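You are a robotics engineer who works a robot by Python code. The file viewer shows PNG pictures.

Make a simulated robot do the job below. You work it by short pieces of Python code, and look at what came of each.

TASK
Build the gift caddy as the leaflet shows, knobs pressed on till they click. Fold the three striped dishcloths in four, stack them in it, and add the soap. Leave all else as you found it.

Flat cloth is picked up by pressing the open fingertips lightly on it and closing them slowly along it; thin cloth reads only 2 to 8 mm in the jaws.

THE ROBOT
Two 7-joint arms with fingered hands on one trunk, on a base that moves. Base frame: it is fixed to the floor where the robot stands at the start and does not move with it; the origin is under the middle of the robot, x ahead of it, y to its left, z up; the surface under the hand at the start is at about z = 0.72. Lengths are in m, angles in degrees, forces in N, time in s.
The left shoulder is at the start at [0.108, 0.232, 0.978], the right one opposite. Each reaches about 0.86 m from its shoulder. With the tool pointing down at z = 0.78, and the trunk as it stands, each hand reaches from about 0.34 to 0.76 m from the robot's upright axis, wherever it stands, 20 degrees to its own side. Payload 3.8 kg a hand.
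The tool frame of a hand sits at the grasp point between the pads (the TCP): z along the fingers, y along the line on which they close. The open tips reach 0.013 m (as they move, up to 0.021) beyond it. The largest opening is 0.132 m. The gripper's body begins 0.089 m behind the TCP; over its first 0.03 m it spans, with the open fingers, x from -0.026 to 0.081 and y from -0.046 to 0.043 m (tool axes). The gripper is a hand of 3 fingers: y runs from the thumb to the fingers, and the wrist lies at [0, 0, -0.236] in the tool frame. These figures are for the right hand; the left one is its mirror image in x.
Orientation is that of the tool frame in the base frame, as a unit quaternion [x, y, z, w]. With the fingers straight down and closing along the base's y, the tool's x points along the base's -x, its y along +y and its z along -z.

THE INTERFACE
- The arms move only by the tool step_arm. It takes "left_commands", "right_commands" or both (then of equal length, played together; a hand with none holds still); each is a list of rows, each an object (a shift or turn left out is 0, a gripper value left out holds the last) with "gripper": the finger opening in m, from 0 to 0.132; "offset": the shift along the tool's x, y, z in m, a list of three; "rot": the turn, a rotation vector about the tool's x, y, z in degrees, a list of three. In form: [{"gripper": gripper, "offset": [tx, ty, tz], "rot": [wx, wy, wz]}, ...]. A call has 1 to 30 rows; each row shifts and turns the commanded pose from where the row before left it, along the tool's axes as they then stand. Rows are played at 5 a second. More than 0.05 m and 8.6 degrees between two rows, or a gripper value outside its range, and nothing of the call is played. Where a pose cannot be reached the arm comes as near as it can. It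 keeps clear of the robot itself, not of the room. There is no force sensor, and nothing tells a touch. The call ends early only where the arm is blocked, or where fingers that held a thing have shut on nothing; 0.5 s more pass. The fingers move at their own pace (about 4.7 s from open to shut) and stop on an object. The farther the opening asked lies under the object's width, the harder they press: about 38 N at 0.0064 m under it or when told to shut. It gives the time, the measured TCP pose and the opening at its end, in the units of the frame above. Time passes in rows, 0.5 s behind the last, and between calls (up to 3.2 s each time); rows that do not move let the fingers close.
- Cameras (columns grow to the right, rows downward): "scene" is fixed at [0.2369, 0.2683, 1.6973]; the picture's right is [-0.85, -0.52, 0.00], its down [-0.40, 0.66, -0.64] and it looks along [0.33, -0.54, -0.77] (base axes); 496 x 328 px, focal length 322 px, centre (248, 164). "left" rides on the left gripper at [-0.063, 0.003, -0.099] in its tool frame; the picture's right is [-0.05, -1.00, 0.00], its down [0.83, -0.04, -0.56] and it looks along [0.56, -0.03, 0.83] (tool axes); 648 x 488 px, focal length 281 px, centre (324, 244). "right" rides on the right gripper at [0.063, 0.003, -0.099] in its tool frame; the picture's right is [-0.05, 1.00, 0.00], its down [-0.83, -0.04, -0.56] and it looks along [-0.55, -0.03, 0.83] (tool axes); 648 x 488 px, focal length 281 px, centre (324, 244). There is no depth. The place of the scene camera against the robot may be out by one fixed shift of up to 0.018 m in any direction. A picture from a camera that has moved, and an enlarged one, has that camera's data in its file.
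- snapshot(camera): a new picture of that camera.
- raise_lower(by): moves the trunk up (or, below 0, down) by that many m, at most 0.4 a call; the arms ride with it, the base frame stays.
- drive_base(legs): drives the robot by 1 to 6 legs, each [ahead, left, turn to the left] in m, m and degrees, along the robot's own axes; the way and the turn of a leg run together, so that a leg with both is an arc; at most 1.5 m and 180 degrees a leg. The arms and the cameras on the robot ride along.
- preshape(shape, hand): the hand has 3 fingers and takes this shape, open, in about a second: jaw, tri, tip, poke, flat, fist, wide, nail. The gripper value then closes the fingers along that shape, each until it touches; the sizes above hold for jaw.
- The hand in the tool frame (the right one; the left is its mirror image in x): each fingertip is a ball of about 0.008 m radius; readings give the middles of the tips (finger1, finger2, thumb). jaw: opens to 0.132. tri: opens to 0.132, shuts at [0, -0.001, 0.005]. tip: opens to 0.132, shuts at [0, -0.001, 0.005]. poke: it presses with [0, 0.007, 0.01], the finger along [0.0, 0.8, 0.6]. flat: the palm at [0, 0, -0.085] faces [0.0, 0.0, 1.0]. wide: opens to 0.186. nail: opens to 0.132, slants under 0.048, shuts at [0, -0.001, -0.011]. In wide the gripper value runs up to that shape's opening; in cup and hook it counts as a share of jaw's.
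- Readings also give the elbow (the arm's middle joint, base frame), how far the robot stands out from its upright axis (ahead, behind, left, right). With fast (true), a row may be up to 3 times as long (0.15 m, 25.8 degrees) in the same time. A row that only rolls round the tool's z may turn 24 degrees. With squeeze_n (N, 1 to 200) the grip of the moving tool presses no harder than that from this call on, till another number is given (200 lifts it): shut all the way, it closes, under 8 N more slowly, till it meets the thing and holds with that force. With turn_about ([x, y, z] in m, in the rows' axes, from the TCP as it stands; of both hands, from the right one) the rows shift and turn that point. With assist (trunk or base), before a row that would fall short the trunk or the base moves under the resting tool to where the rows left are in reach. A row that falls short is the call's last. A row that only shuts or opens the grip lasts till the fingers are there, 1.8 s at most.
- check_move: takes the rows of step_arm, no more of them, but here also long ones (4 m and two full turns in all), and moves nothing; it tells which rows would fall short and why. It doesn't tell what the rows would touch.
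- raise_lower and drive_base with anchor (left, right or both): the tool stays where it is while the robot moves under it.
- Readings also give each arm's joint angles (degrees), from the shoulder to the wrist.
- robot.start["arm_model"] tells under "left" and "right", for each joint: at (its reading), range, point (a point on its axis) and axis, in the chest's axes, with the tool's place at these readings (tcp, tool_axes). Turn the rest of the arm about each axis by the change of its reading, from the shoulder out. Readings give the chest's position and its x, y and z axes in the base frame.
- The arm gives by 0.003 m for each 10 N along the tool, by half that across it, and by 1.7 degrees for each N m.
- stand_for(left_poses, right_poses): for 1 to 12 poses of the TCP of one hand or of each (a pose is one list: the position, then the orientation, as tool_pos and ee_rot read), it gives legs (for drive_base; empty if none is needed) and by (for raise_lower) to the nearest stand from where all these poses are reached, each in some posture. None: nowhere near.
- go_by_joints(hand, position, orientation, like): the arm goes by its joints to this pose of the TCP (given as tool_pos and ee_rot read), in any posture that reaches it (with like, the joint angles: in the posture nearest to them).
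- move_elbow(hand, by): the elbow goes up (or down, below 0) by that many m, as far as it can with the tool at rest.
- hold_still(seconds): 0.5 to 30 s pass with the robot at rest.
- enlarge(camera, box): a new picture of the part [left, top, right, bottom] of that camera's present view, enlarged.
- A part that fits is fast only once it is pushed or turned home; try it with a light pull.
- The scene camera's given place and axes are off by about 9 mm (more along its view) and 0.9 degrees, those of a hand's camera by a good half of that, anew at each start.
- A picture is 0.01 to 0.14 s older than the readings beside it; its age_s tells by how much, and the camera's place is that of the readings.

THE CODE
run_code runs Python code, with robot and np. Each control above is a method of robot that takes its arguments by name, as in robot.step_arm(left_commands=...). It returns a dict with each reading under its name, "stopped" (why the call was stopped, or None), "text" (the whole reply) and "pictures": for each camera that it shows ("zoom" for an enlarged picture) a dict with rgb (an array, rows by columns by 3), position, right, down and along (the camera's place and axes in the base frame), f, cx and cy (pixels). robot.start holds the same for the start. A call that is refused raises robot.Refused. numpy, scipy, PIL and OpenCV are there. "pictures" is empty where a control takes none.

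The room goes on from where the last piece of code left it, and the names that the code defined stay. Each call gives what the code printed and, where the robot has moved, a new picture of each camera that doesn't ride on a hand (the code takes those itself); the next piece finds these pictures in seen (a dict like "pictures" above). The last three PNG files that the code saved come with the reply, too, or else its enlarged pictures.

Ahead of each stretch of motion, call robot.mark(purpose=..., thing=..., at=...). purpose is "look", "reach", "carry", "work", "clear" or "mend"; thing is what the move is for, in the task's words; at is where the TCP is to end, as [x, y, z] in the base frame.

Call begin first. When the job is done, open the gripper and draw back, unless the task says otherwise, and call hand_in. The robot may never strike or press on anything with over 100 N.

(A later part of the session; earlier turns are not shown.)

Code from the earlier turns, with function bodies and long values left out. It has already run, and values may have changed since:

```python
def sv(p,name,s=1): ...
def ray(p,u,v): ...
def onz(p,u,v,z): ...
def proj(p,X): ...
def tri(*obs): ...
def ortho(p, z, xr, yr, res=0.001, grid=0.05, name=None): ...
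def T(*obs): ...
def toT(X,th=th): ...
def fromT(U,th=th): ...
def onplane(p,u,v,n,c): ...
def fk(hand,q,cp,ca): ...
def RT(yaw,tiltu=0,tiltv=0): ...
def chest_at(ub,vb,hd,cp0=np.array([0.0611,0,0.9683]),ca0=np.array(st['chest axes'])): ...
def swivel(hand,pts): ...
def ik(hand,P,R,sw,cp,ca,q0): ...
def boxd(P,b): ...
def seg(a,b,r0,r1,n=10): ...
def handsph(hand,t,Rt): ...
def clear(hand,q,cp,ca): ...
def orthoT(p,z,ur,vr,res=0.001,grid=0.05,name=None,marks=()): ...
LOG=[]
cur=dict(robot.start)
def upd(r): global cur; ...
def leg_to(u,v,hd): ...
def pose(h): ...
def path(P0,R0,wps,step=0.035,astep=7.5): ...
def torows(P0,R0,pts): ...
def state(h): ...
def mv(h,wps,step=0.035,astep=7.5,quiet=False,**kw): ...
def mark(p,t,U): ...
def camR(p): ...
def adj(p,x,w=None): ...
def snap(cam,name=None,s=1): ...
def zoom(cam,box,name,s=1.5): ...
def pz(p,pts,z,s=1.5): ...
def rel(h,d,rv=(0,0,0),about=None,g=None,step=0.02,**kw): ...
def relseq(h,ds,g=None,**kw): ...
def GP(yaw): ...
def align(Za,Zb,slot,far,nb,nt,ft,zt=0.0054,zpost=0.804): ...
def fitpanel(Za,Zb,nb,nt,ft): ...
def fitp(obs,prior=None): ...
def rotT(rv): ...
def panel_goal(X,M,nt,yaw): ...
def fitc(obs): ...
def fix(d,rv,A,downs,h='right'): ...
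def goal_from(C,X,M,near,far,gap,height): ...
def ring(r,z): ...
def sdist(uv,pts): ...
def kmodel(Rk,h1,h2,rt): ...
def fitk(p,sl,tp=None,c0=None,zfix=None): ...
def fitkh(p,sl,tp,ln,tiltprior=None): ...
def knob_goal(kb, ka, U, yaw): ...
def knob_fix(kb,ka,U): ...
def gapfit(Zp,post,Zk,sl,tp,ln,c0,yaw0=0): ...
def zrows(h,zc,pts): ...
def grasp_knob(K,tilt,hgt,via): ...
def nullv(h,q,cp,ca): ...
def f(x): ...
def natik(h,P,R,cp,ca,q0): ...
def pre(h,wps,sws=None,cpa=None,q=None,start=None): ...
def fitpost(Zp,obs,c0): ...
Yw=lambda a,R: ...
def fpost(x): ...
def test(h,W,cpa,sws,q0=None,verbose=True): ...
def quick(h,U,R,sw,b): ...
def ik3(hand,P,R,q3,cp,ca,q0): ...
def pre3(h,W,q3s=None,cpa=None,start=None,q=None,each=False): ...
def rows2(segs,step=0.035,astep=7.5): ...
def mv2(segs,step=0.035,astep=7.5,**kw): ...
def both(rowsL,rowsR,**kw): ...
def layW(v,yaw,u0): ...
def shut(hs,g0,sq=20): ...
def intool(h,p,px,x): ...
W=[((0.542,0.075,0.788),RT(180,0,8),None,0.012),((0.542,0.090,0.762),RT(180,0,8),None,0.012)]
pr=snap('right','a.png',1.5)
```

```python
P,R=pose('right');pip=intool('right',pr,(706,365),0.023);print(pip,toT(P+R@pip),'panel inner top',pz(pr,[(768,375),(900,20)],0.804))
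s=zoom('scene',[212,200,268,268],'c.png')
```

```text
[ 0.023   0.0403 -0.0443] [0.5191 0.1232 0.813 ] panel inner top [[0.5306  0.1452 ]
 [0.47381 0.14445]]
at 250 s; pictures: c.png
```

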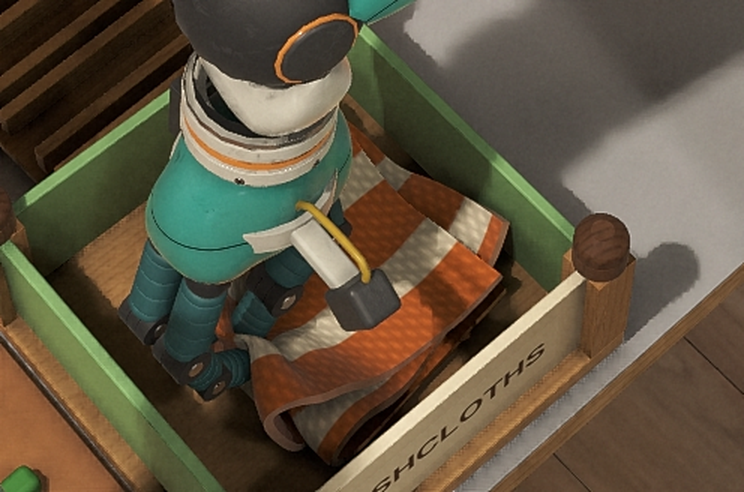

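```python
mv('right',[((0.542,0.0935,0.761),RT(180,0,8),None,0.012)],quiet=True)
mark('clear','orange striped dishcloth',(0.535,0.09,0.86))
r=upd(robot.step_arm(right_commands=[{'gripper':0.022}]))
mv('right',[((0.542,0.095,0.775),RT(180,0,8),0.022,0.008),((0.541,0.100,0.80),RT(180,0,7),0.022,0.015),((0.535,0.09,0.86),RT(180,3,3),0.03,0.03)])
pr=snap('right','a.png',1.5);s=zoom('scene',[190,185,285,285],'c.png')
```

```text
t=253.5 right T [0.5343 0.0891 0.859 ] x [-0.999  0.002 -0.051] z [ 0.052  0.05  -0.997] w 0.0286 
   q [149.2, 38.6, -88.4, 99.7, 113.3, -78.9, -10.1] sw 67 elb [ 0.4422 -0.2102  1.1218] chest z 0.9679 [(0.069, 'wrist', 'shelfR'), (0.081, 'palm', 'shelfR')]
at 254 s; pictures: scene, a.png, c.png
```

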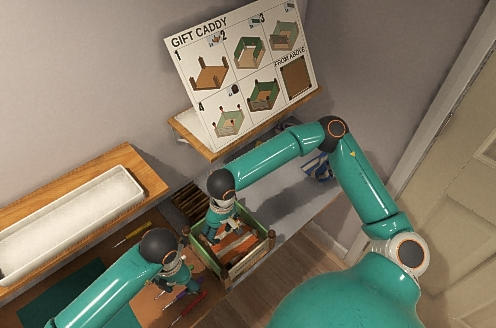

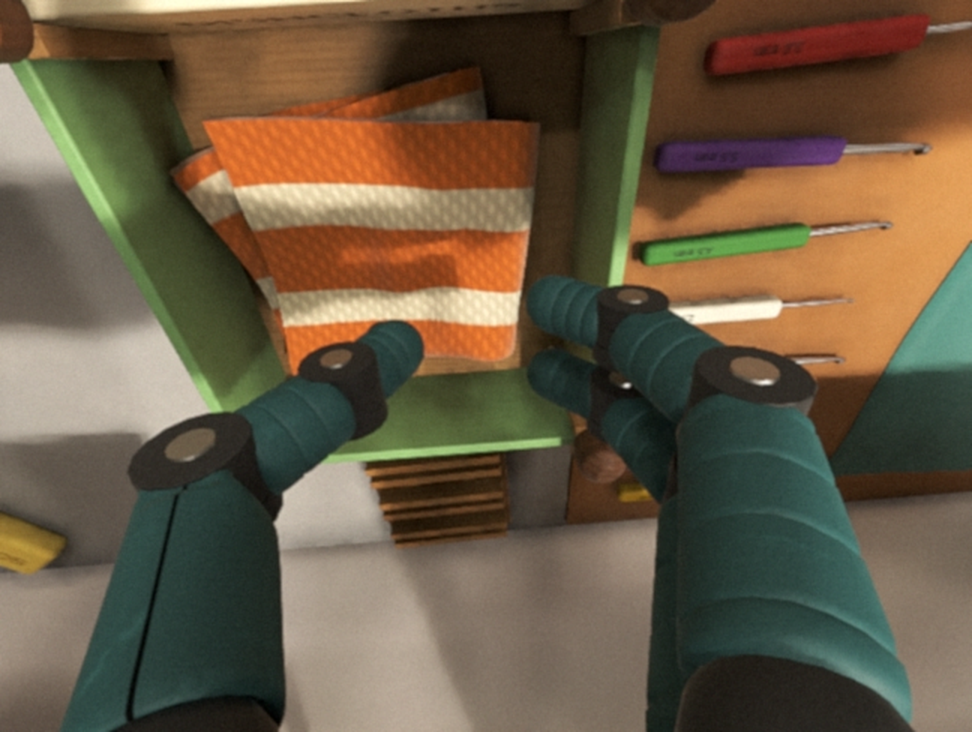

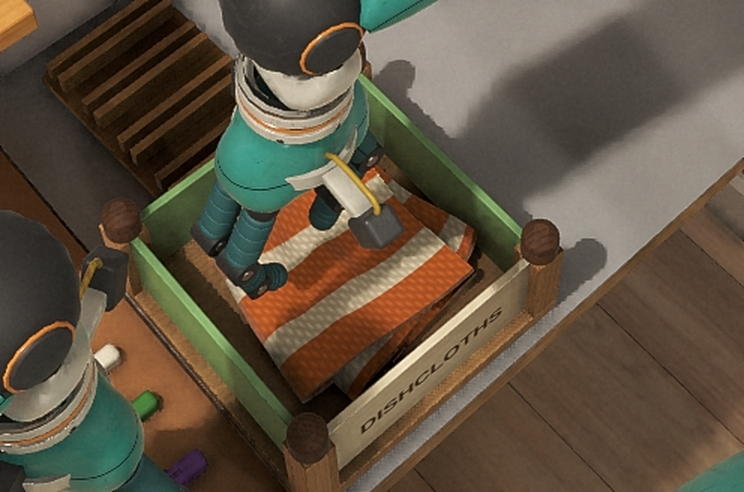

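```python
Z=zoom('right',[90,20,400,270],'a.png')
orthoT(Z,0.746,(0.43,0.66),(-0.06,0.17),res=0.0003,name='b.png');
s=zoom('scene',[212,205,268,268],'c.png')
```

```text
at 254 s; pictures: a.png, b.png, c.png
```

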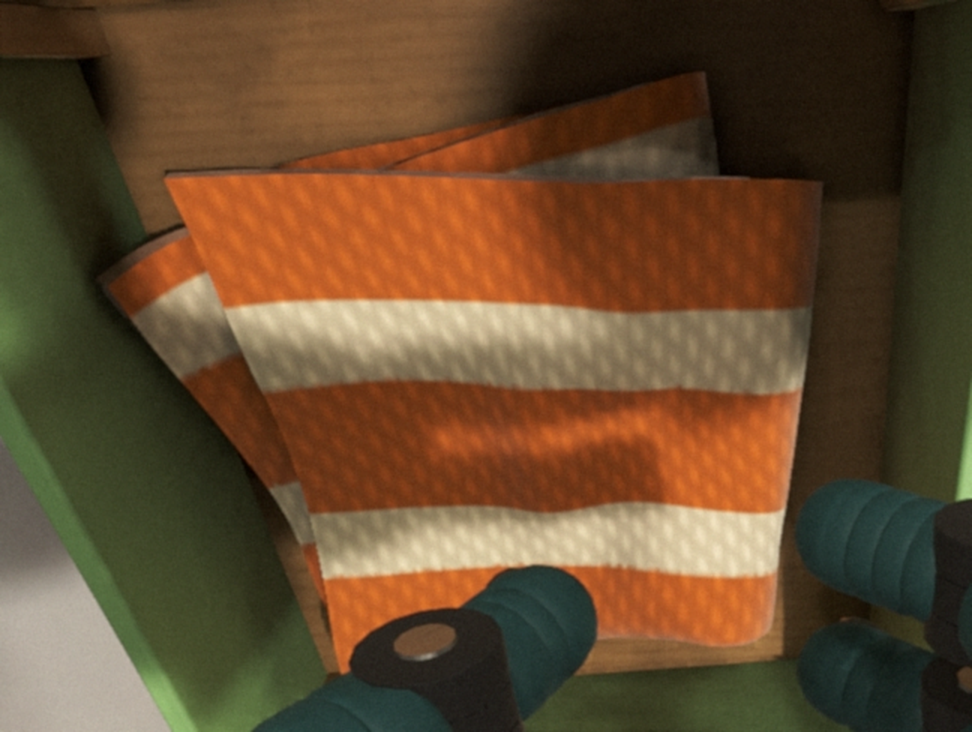

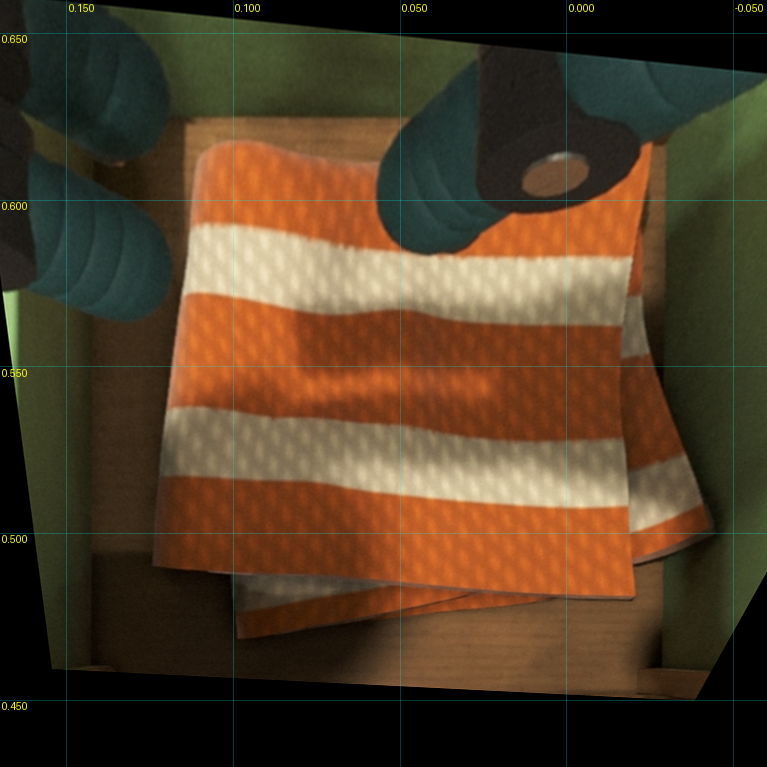

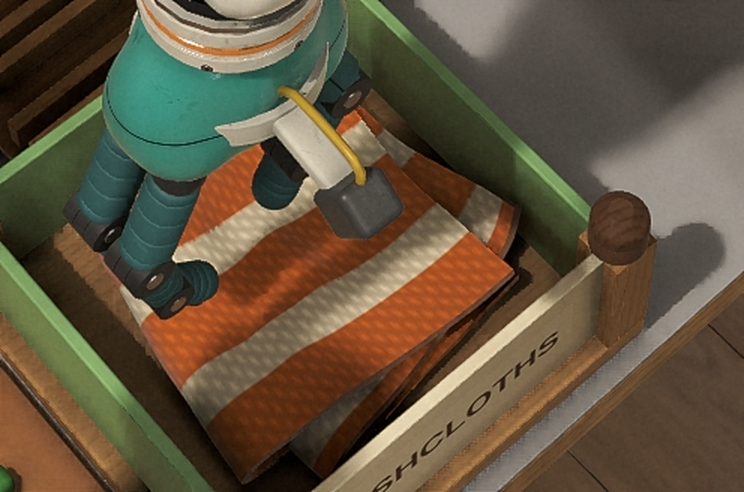

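```python
W=[((0.53,-0.05,0.875),RT(180,4),0.04),((0.52,-0.30,0.86),RT(180,4),0.04),((0.525,-0.40,0.85),RT(180,4),0.04)]
pre3('right',W)
mark('reach','blue striped dishcloth',(0.57,-0.38,0.74))
mv('right',W,step=0.04)
pr=snap('right','a.png',1.5);s=zoom('scene',[295,135,365,195],'c.png');s2=zoom('scene',[190,185,285,285],'b.png')
```

```text
right q3 -98 ikerr 0 [(('upper', 'frame'), (0.033, [0.52, -0.4, 0.85])), (('fore', 'frame'), (0.039, [0.52, -0.4, 0.85])), (('upper', 'wallR'), (0.05, [0.52, -0.4, 0.85]))] end q [141 102 -98 100 105 -88 -73]
right q3 -80 ikerr 0 [(('upper', 'frame'), (0.03, [0.52, -0.37, 0.85])), (('fore', 'frame'), (0.036, [0.52, -0.37, 0.85])), (('upper', 'wallR'), (0.046, [0.52, -0.4, 0.85]))] end q [125 102 -80 100 104 -91 -73]
t=256.9 right T [ 0.5241 -0.4006  0.8492] x [-0.998  0.001 -0.068] z [ 0.068  0.002 -0.998] w 0.0386 
   q [134.4, 102.0, -91.1, 100.5, 104.6, -89.3, -73.3] sw 83 elb [ 0.2158 -0.459   1.0608] chest z 0.9678 [(0.032, 'upper', 'frame'), (0.038, 'fore', 'frame')]
at 257 s; pictures: scene, a.png, c.png, b.png
```

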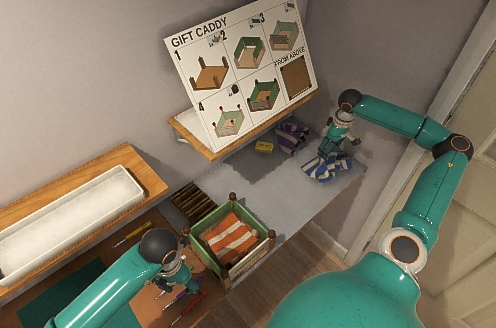

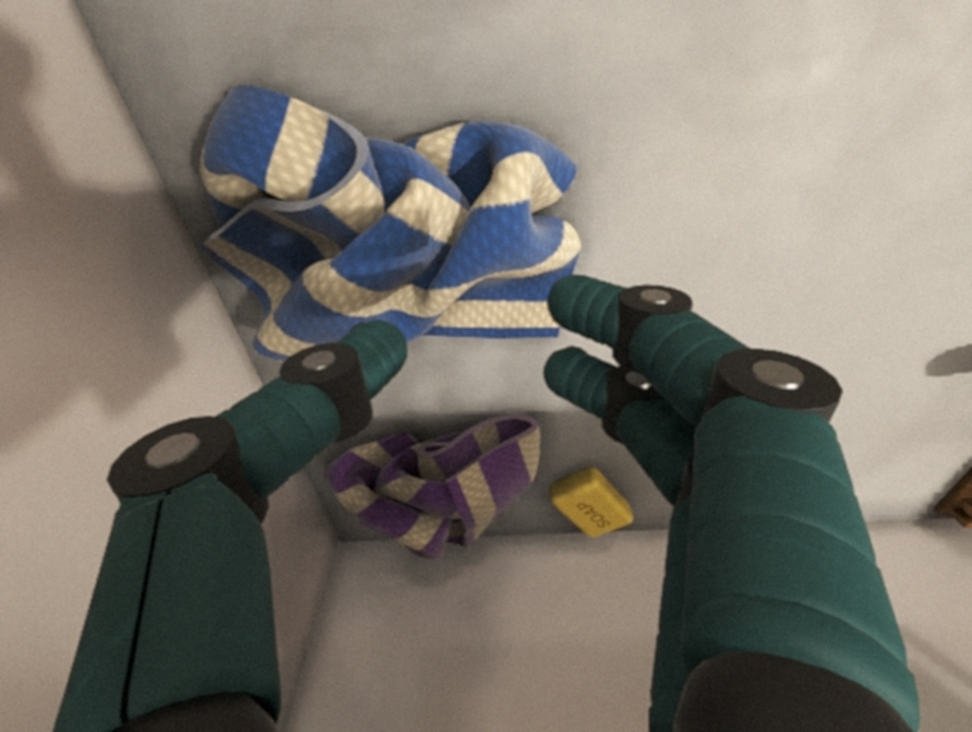

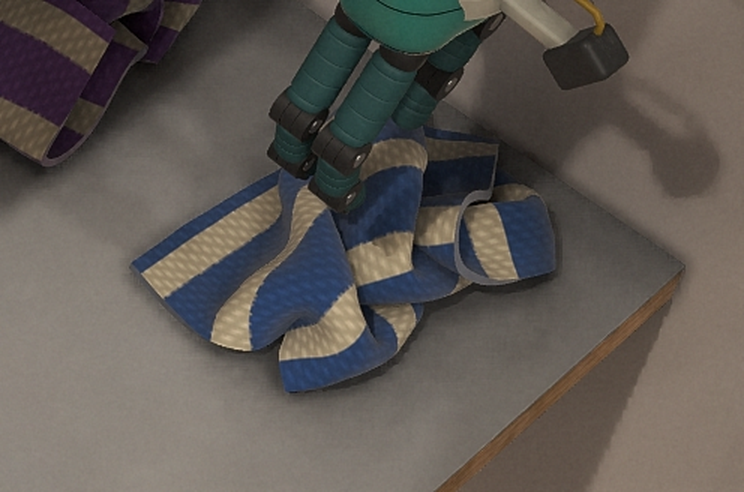

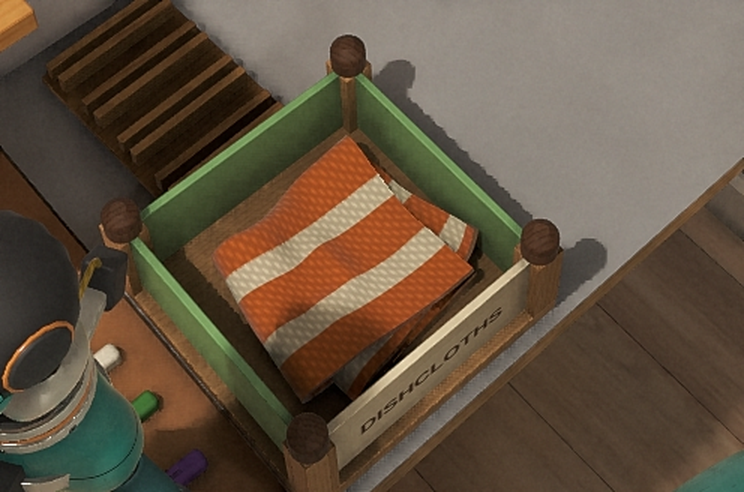

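```python
Zb1=zoom('right',[120,40,410,258],'a.png');Zp1=zoom('right',[205,255,375,382],'b.png');Sp=zoom('scene',[268,112,318,160],'c.png')
print(pz(pr,[(558,336),(420,335),(578,255),(577,170)],0.7275).round(4))
```

```text
[[ 0.5999 -0.3554]
 [ 0.5941 -0.4412]
 [ 0.5474 -0.3472]
 [ 0.5038 -0.3511]]
at 257 s; pictures: a.png, b.png, c.png
```

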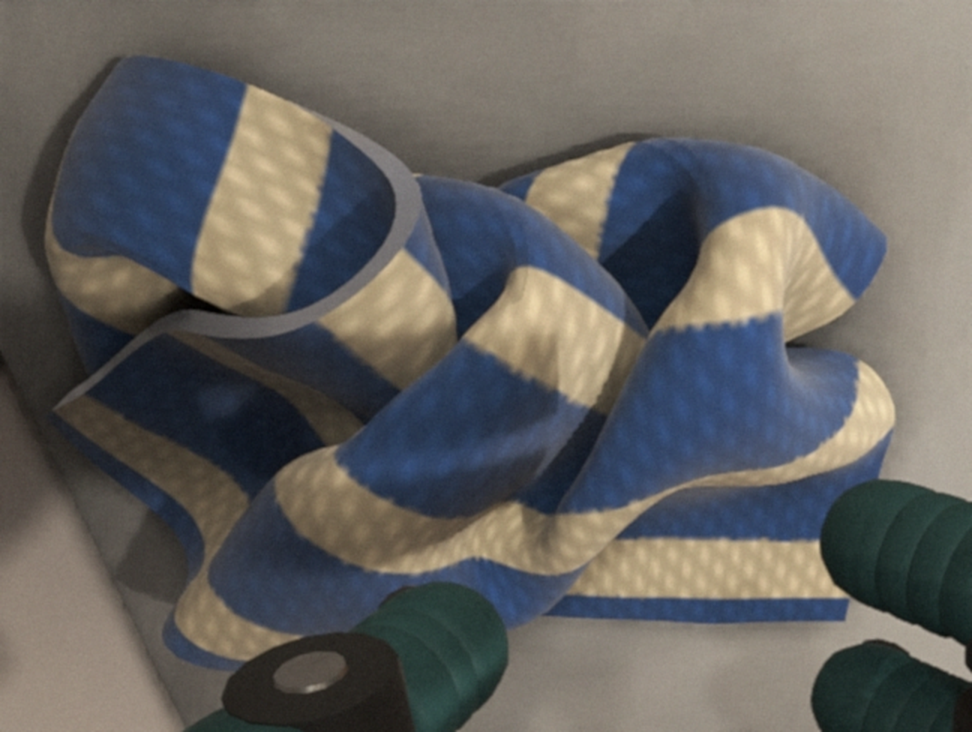

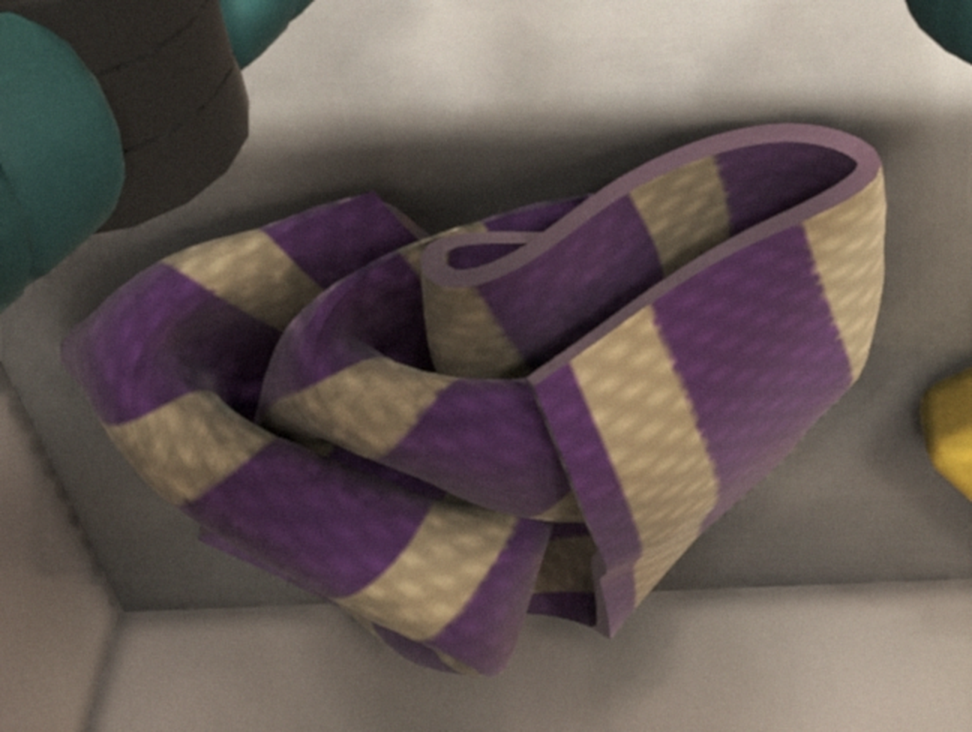

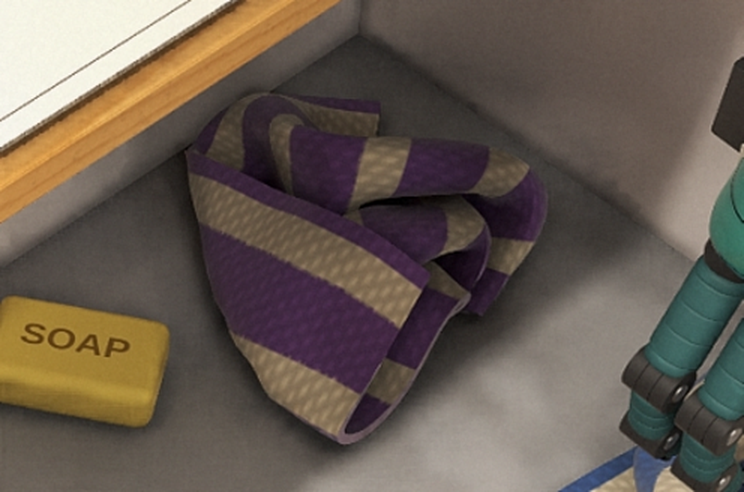

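```python
U=np.array([0.583,-0.3554-0.024,0.7355]);R=RT(182,0,1)
W=[((0.575,-0.378,0.785),RT(182,5),0.03,0.03),(U+[0,0,0.016],R,0.03,0.02),(U,R,0.03,0.006)]
pre3('right',W)
mv('right',W);print(cur['right_fingertips'])
mark('work','blue striped dishcloth',U)
shut(('right',),0.03,20)
pr=snap('right','a.png',1.5)
```

```text
right q3 -101 ikerr 0 [(('wrist', 'shelfR'), (0.027, [0.58, -0.38, 0.75])), (('upper', 'frame'), (0.033, [0.54, -0.39, 0.83])), (('fore', 'shelfR'), (0.033, [0.58, -0.38, 0.75]))] end q [ 127   87 -101   89  105  -75  -76]
right q3 -83 ikerr 0 [(('wrist', 'shelfR'), (0.027, [0.58, -0.38, 0.75])), (('upper', 'frame'), (0.029, [0.54, -0.39, 0.83])), (('fore', 'shelfR'), (0.033, [0.58, -0.38, 0.75]))] end q [114  87 -83  89 100 -81 -75]
t=259.0 right T [ 0.5835 -0.3794  0.7375] x [-0.999 -0.032 -0.002] z [ 0.001  0.016 -1.   ] w 0.0297 
   q [126.8, 86.8, -101.0, 89.3, 105.1, -75.2, -75.7] sw 70 elb [ 0.2969 -0.4376  1.041 ] chest z 0.968 [(0.039, 'wrist', 'shelfR'), (0.045, 'fore', 'shelfR')]
[[0.0116, 0.0213, 0.0053], [-0.0121, 0.0227, 0.005], [0.0, -0.0237, 0.0051]]
right [ 0.5834 -0.379   0.7365] w 0.0045 [[0.0118, 0.0016, 0.0017], [-0.0117, 0.007, 0.0037], [0.0006, -0.0026, -0.0001]]
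at 261 s; pictures: scene, a.png
```

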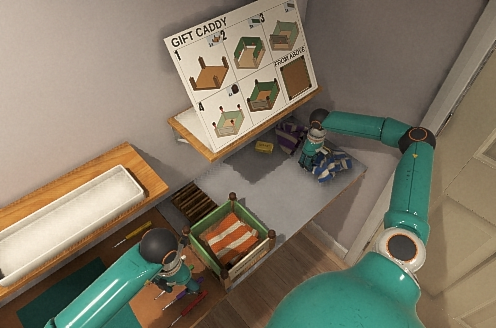

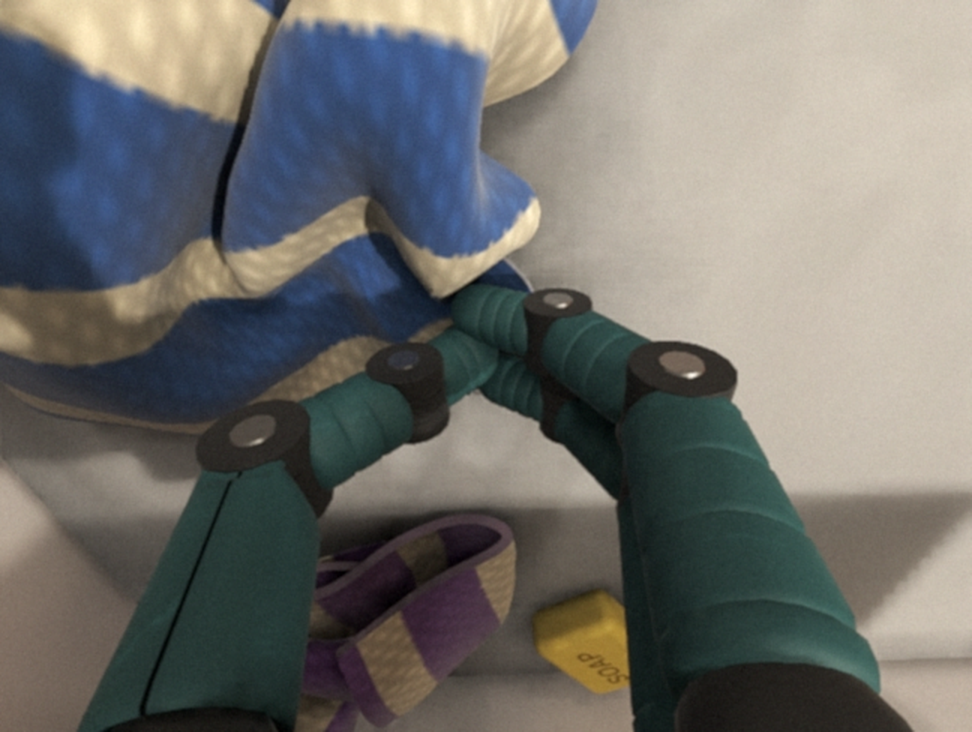

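```python
Z=zoom('right',[230,140,410,300],'a.png');s=zoom('scene',[290,140,350,195],'c.png')
```

```text
at 261 s; pictures: a.png, c.png
```

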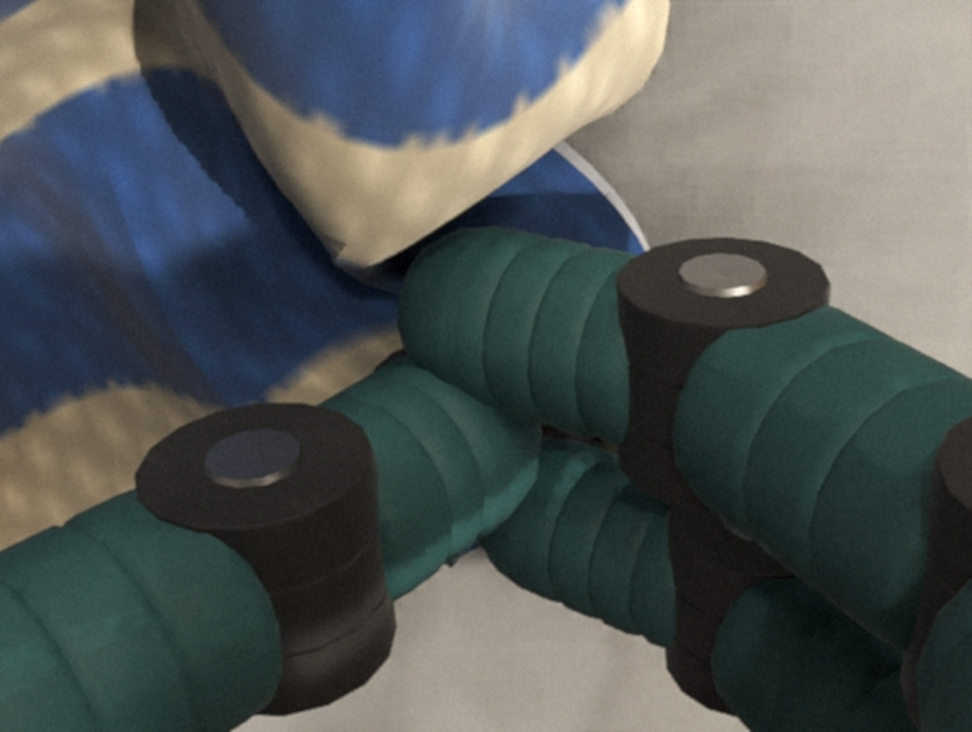

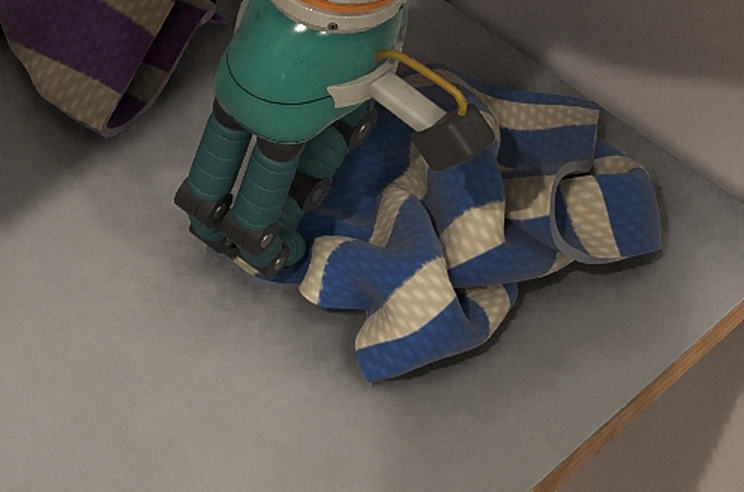

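```python
mark('mend','blue striped dishcloth',(0.58,-0.385,0.737))
mv('right',[((0.583,-0.379,0.752),RT(182,0,1),None,0.02),((0.582,-0.383,0.762),RT(182,0,1),0.044,0.02),((0.582,-0.383,0.762),None,0.044)])
pr=snap('right','a.png',1.5);s=zoom('scene',[290,140,350,195],'c.png')
```

```text
t=262.0 right T [ 0.5817 -0.3831  0.761 ] x [-0.999 -0.04   0.   ] z [-0.001  0.02  -1.   ] w 0.0437 
   q [128.5, 88.0, -99.4, 88.9, 105.7, -78.8, -76.9] sw 72 elb [ 0.2912 -0.4392  1.0461] chest z 0.9679 [(0.021, 'wrist', 'shelfR'), (0.027, 'fore', 'shelfR')]
at 262 s; pictures: scene, a.png, c.png
```

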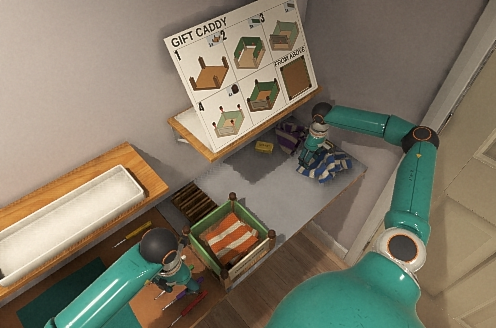

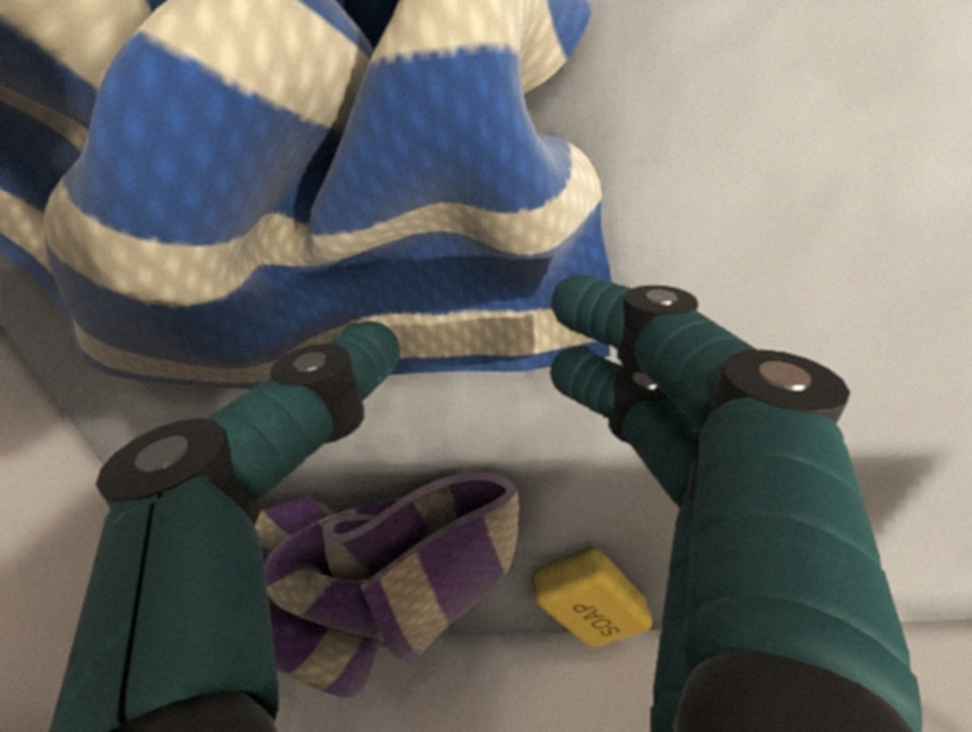

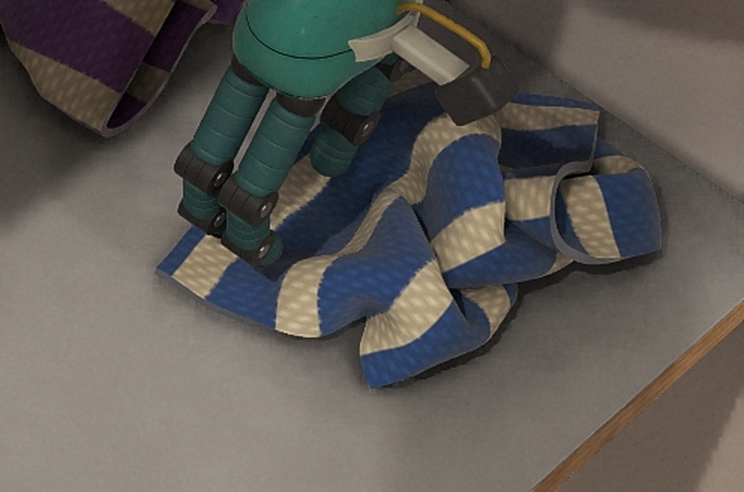

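```python
print(pz(pr,[(612,355),(550,369),(400,372),(608,280),(603,210),(450,265),(350,275)],0.7275).round(4).tolist())
print(pz(s,[(155,270),(195,225),(280,333)],0.7275).round(4).tolist())
```

```text
[[0.6039, -0.3316], [0.6097, -0.3551], [0.6094, -0.4137], [0.5733, -0.3376], [0.55, -0.3426], [0.5668, -0.3917], [0.5696, -0.4255]]
[[0.6087, -0.3314], [0.6144, -0.3633], [0.5498, -0.3457]]
at 262 s; pictures: none, as the robot has not moved
```

```python
U=np.array([0.587,-0.3765,0.7345]);R=RT(178,0,0.5)
mv('right',[(U+[0,0,0.014],R,None,0.02),(U,R,None,0.005)]);print(cur['right_fingertips'])
mark('work','blue striped dishcloth',U)
shut(('right',),0.044,20)
Z=zoom('right',[200,120,440,300],'a.png')
```

```text
t=263.3 right T [ 0.5874 -0.3765  0.7376] x [-0.999  0.041 -0.003] z [ 0.003  0.004 -1.   ] w 0.0434 
   q [126.0, 86.0, -99.7, 89.1, 104.1, -75.7, -70.6] sw 70 elb [ 0.3017 -0.4363  1.039 ] chest z 0.968 [(0.037, 'wrist', 'shelfR'), (0.043, 'fore', 'shelfR')]
[[0.0123, 0.0299, 0.0053], [-0.0118, 0.031, 0.005], [-0.0003, -0.0308, 0.0032]]
right [ 0.5876 -0.3762  0.7361] w 0.0104 [[0.0115, 0.0088, 0.004], [-0.013, 0.0087, 0.0039], [-0.0001, -0.0083, 0.0011]]
at 266 s; pictures: scene, a.png
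```

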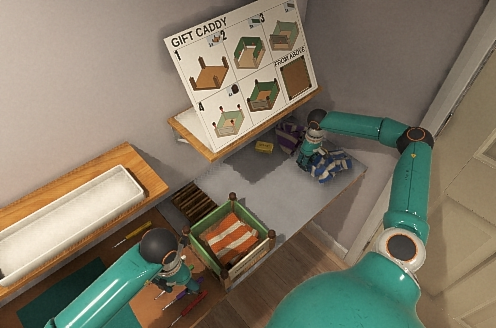

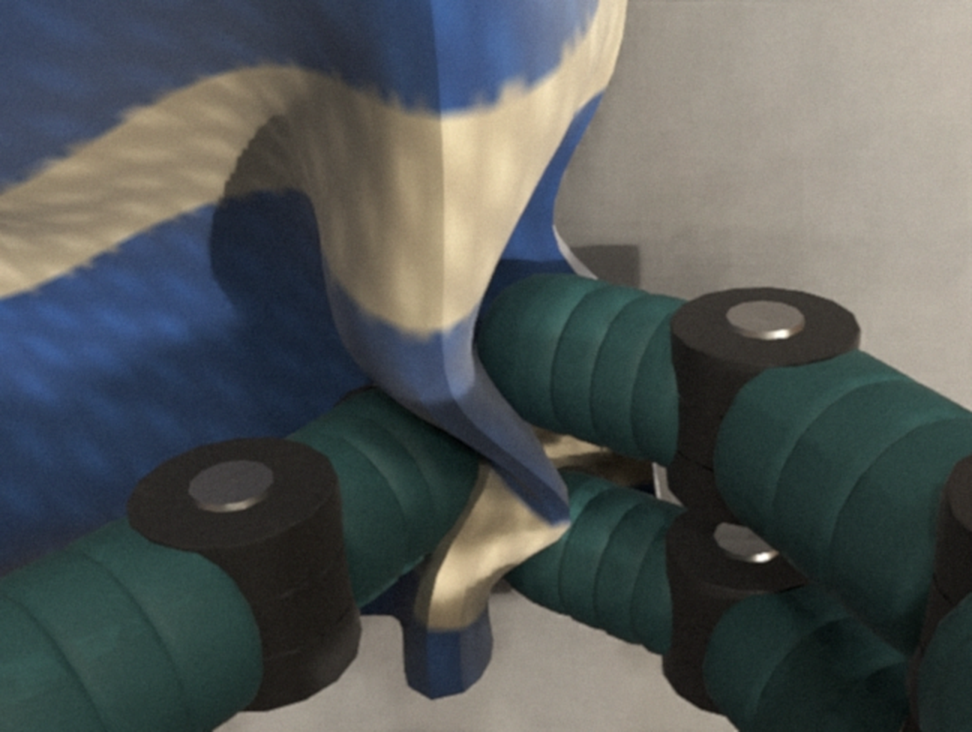

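```python
W=[((0.588,-0.37,0.752),RT(178,3),None,0.01),((0.592,-0.33,0.765),RT(178,8),None,0.02),((0.592,-0.22,0.765),RT(178,8),None,0.025)]
pre3('right',W)
mv('right',W)
pr=snap('right','a.png',1.5);s=zoom('scene',[260,135,360,205],'c.png')
```

```text
right q3 -110 ikerr 0 [(('wrist', 'shelfR'), (0.032, [0.59, -0.37, 0.75])), (('fore', 'shelfR'), (0.038, [0.59, -0.37, 0.75])), (('wrist', 'leaflet'), (0.045, [0.59, -0.37, 0.75]))] end q [ 142   78 -110  109  100  -66  -41]
right q3 -92 ikerr 0 [(('wrist', 'shelfR'), (0.032, [0.59, -0.37, 0.75])), (('fore', 'shelfR'), (0.038, [0.59, -0.37, 0.75])), (('upper', 'frame'), (0.044, [0.59, -0.35, 0.76]))] end q [128  79 -92 109  95 -74 -40]
t=268.6 right T [ 0.5913 -0.2201  0.7636] x [-0.99   0.033 -0.136] z [ 0.135 -0.005 -0.991] w 0.0078 
   q [133.6, 78.6, -98.7, 109.6, 96.4, -71.5, -40.3] sw 72 elb [ 0.3365 -0.4095  1.0599] chest z 0.9679 [(0.038, 'wrist', 'shelfR'), (0.044, 'fore', 'shelfR')]
at 269 s; pictures: scene, a.png, c.png
```

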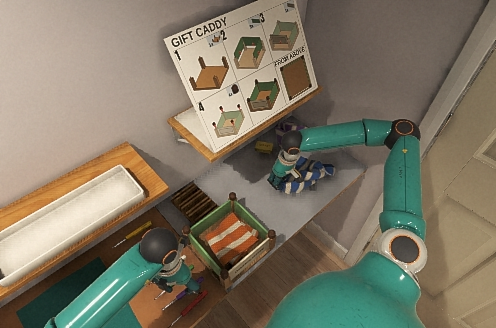

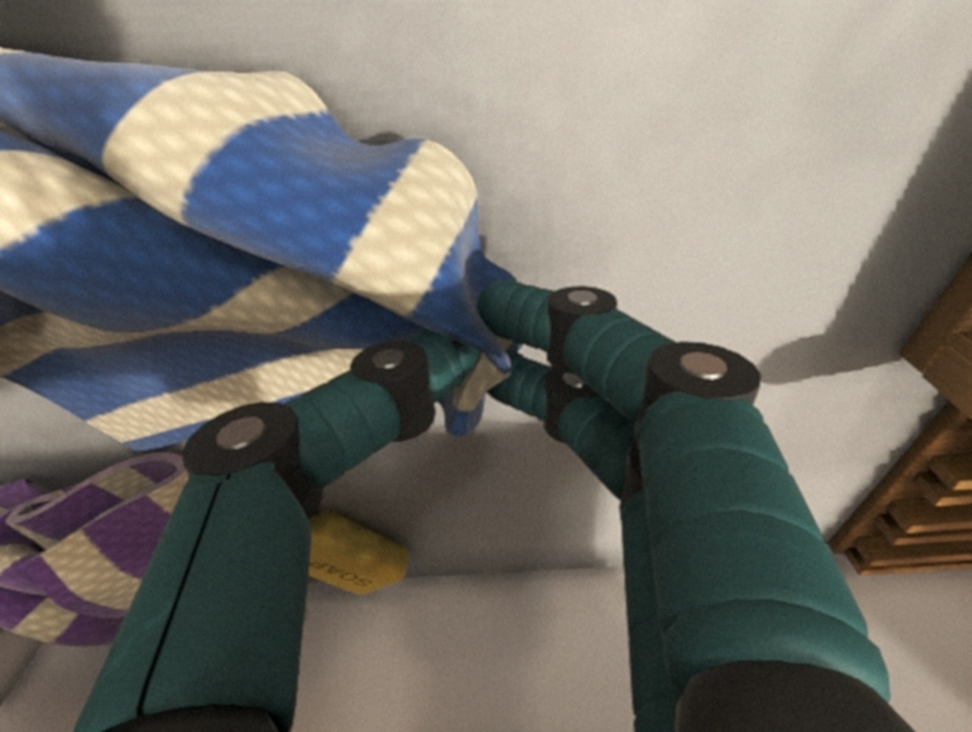

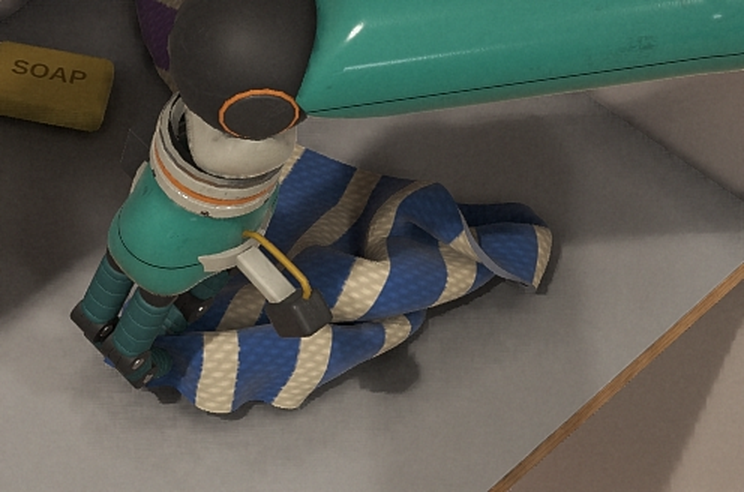

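```python
print('B',pz(pr,[(130,447),(5,378)],0.7275).round(4).tolist())
W=[((0.590,-0.145,0.760),RT(178,6),None,0.025),((0.588,-0.127,0.745),RT(178,3),None,0.012)]
pre3('right',W)
mv('right',W)
mark('clear','blue striped dishcloth',(0.585,-0.14,0.78))
r=upd(robot.step_arm(right_commands=[{'gripper':0.028}]))
mv('right',[((0.587,-0.128,0.758),RT(178,5),0.034,0.01),((0.58,-0.14,0.785),RT(185,10),0.044,0.02)])
pr=snap('right','a.png',1.5);s=zoom('scene',[240,135,340,215],'c.png')
```

```text
B [[0.6627, -0.3955], [0.615, -0.4174]]
right q3 -109 ikerr 0 [(('wrist', 'shelfR'), (0.035, [0.59, -0.14, 0.76])), (('fore', 'shelfR'), (0.04, [0.59, -0.14, 0.76])), (('wrist', 'leaflet'), (0.047, [0.59, -0.14, 0.76]))] end q [ 141   63 -109  107  104  -66  -31]
right q3 -91 ikerr 0 [(('wrist', 'shelfR'), (0.035, [0.59, -0.14, 0.76])), (('fore', 'shelfR'), (0.04, [0.59, -0.14, 0.76])), (('wrist', 'leaflet'), (0.047, [0.59, -0.14, 0.76]))] end q [128  64 -91 107  97 -77 -29]
t=270.3 right T [ 0.588  -0.1275  0.745 ] x [-0.998  0.033 -0.058] z [ 0.058  0.001 -0.998] w 0.0078 
   q [133.4, 64.5, -97.6, 107.1, 98.8, -72.6, -29.5] sw 71 elb [ 0.3962 -0.3565  1.055 ] chest z 0.9681 [(0.038, 'wrist', 'shelfR'), (0.043, 'fore', 'shelfR')]
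t=272.7 right T [ 0.58  -0.14   0.785] x [-0.981 -0.087 -0.174] z [ 0.174  0.    -0.985] w 0.044 
   q [138.5, 71.0, -97.5, 115.3, 95.8, -72.2, -32.8] sw 71 elb [ 0.367  -0.3775  1.0771] chest z 0.9671 [(0.048, 'wrist', 'shelfR'), (0.054, 'fore', 'shelfR')]
at 273 s; pictures: scene, a.png, c.png
```

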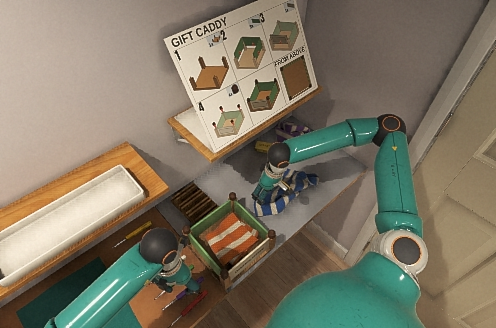

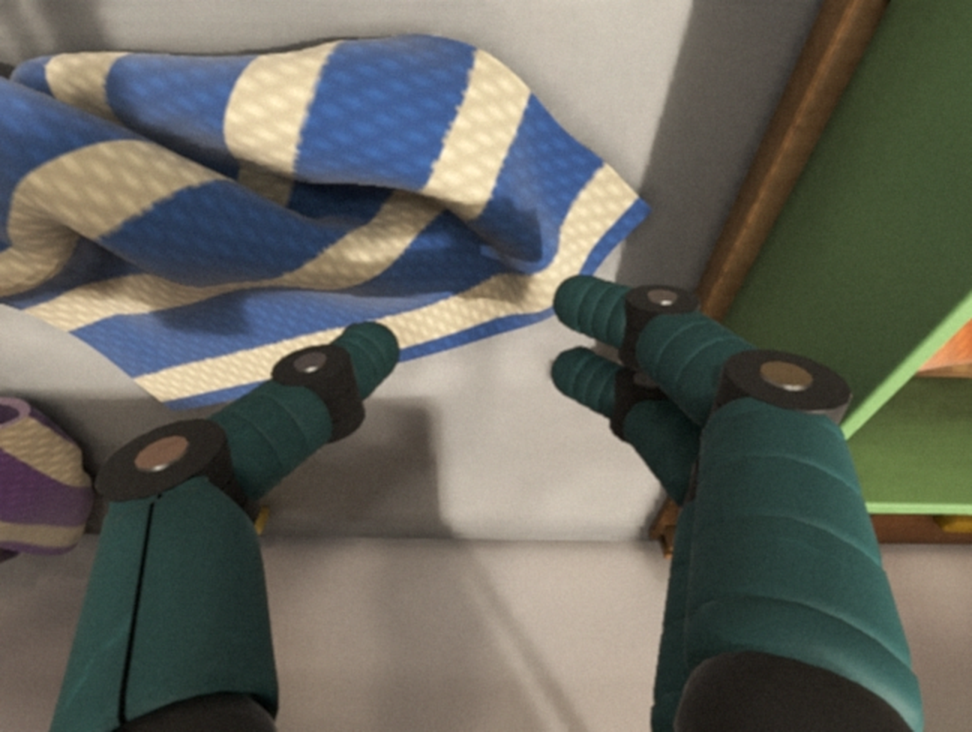

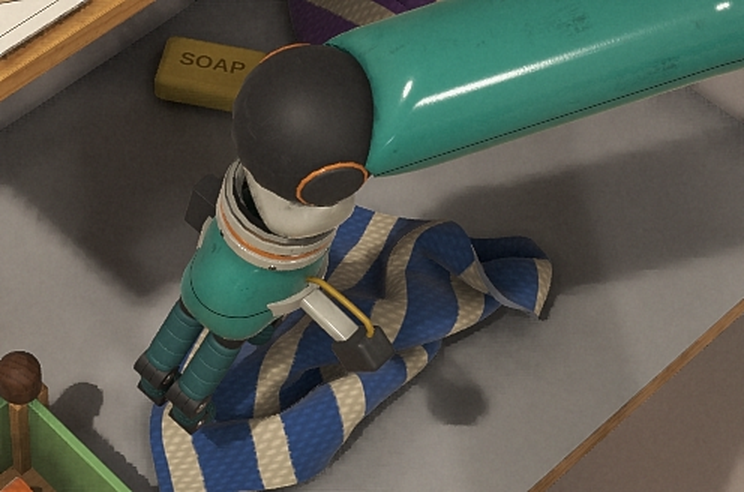

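```python
print(pz(pr,[(649,209),(600,262),(550,316),(400,356),(250,400),(170,408),(70,332),(600,160)],0.7275).round(4).tolist())
orthoT(pr,0.729,(0.48,0.74),(-0.40,-0.03),res=0.0004,name='a.png');
```

```text
[[0.5594, -0.0797], [0.581, -0.0925], [0.6077, -0.1085], [0.6334, -0.1761], [0.6671, -0.2577], [0.675, -0.3026], [0.624, -0.3226], [0.5436, -0.1008]]
at 273 s; pictures: a.png
```

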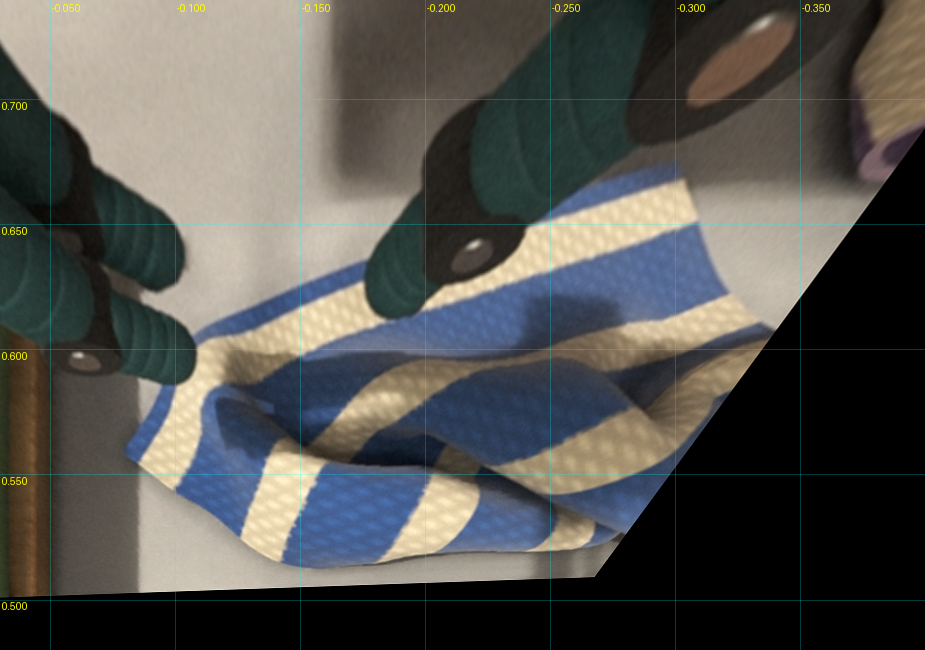

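```python
WL=[((0.46,0.10,0.885),RT(130,4),0.036),((0.48,-0.05,0.88),RT(142,5),0.036),((0.53,-0.125,0.84),RT(150,5),0.036),((0.562,-0.124,0.785),RT(151,4),0.036)]
WR=[((0.575,-0.22,0.805),RT(220,12),0.036),((0.585,-0.275,0.80),RT(255,14),0.036),((0.60,-0.285,0.785),RT(275,13),0.036),((0.615,-0.285,0.770),RT(280,10),0.036)]
pre3('left',WL,q3s=(-75,-52));pre3('right',WR+[((0.632,-0.284,0.75),RT(280,2),None),((0.632,-0.284,0.735),RT(280,-1),None)])
for r in LOG[-60::3]:
    q=r['left_joint angles'];t,Rt,pp=fk('left',q,r['chest position'],r['chest axes']);print(round(r['time']),toT(t).round(2),'sw %.0f'%swivel('left',pp),np.round(q).astype(int))
```

```text
left q3 -75 ikerr 0 [(('upper', 'shelfL'), (0.041, [0.5, -0.08, 0.87])), (('wrist', 'shelfR'), (0.041, [0.56, -0.12, 0.78])), (('fore', 'shelfL'), (0.047, [0.5, -0.08, 0.87]))] end q [131  20 -75  75 -89  93 -25]
left q3 -52 ikerr 0 [(('upper', 'shelfL'), (0.015, [0.46, 0.06, 0.88])), (('fore', 'shelfL'), (0.021, [0.46, 0.06, 0.88])), (('upper', 'tray'), (0.035, [0.46, 0.06, 0.88]))] end q [ 117   12  -52   74 -111  110  -29]
right q3 -108 ikerr 0 [(('wrist', 'shelfR'), (0.016, [0.63, -0.28, 0.75])), (('fore', 'shelfR'), (0.019, [0.63, -0.28, 0.75])), (('wrist', 'leaflet'), (0.026, [0.63, -0.28, 0.75]))] end q [ 133   72 -108   86  109  -73 -164]
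right q3 -90 ikerr 0 [(('wrist', 'shelfR'), (0.016, [0.63, -0.28, 0.75])), (('fore', 'shelfR'), (0.021, [0.63, -0.28, 0.75])), (('wrist', 'leaflet'), (0.026, [0.63, -0.28, 0.75]))] end q [ 122   73  -90   86  101  -81 -161]
156 [0.51 0.63 0.93] sw 94 [125 108 -70  89 -75 109 -77]
161 [0.51 0.63 0.93] sw 94 [125 108 -70  89 -75 109 -77]
169 [0.51 0.63 0.93] sw 94 [125 108 -70  89 -75 109 -77]
172 [0.51 0.63 0.93] sw 94 [125 108 -70  89 -75 109 -77]
177 [0.51 0.63 0.93] sw 94 [125 108 -70  89 -75 109 -77]
180 [0.5  0.6  0.92] sw 93 [124 109 -69  96 -73 107 -72]
189 [ 0.58 -0.11  0.84] sw 83 [137  24 -76  82 -92  94 -82]
195 [ 0.67 -0.1   0.74] sw 88 [ 127   16  -77   45  -88   90 -113]
200 [ 0.55 -0.1   0.76] sw 74 [ 136   20  -89   99 -111   92  -60]
204 [ 0.58 -0.1   0.74] sw 88 [126  23 -77  71 -84  90 -94]
207 [ 0.58 -0.1   0.75] sw 87 [128  24 -78  75 -86  90 -90]
212 [ 0.5  -0.1   0.74] sw 86 [127  22 -79  89 -89  88 -75]
224 [ 0.6  -0.11  0.84] sw 80 [138  24 -79  80 -94  92 -84]
229 [ 0.47 -0.11  0.79] sw 85 [133  20 -76  94 -88  92 -67]
237 [0.48 0.27 0.88] sw 90 [122  96 -54 138 -59  98 -65]
248 [0.48 0.27 0.88] sw 90 [122  96 -54 138 -59  98 -65]
252 [0.48 0.27 0.88] sw 90 [122  96 -54 138 -59  98 -65]
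259 [0.48 0.27 0.88] sw 90 [122  96 -55 138 -59  98 -65]
263 [0.48 0.27 0.88] sw 90 [122  96 -54 138 -59  98 -65]
270 [0.48 0.27 0.88] sw 90 [122  96 -55 138 -59  98 -65]
at 273 s; pictures: none, as the robot has not moved
```

```python
mark('reach','blue striped dishcloth',(0.634,-0.284,0.737))
mv2(list(zip(WL,WR)),step=0.04,astep=8.3)
pr=snap('right','a.png',1.5);pl=snap('left','b.png',1.5);s=zoom('scene',[240,135,340,215],'c.png')
```

```text
t=276.2 left T [ 0.5634 -0.1232  0.7838] x [-0.873  0.483 -0.063] z [ 0.073  0.002 -0.997] w 0.0353 
   q [133.9, 20.7, -79.8, 74.9, -84.9, 89.2, -25.5] sw 82 elb [0.5344 0.1749 1.0211] chest z 0.9671 [(0.04, 'wrist', 'shelfR'), (0.042, 'upper', 'shelfL')]
t=276.2 right T [ 0.614  -0.2845  0.7694] x [ 0.172 -0.985  0.023] z [ 0.168  0.006 -0.986] w 0.0361 
   q [131.2, 83.3, -97.5, 101.8, 97.8, -70.9, -154.8] sw 73 elb [ 0.3153 -0.4248  1.0532] chest z 0.9671 [(0.023, 'wrist', 'shelfR'), (0.028, 'fore', 'shelfR')]
at 276 s; pictures: scene, a.png, b.png, c.png
```

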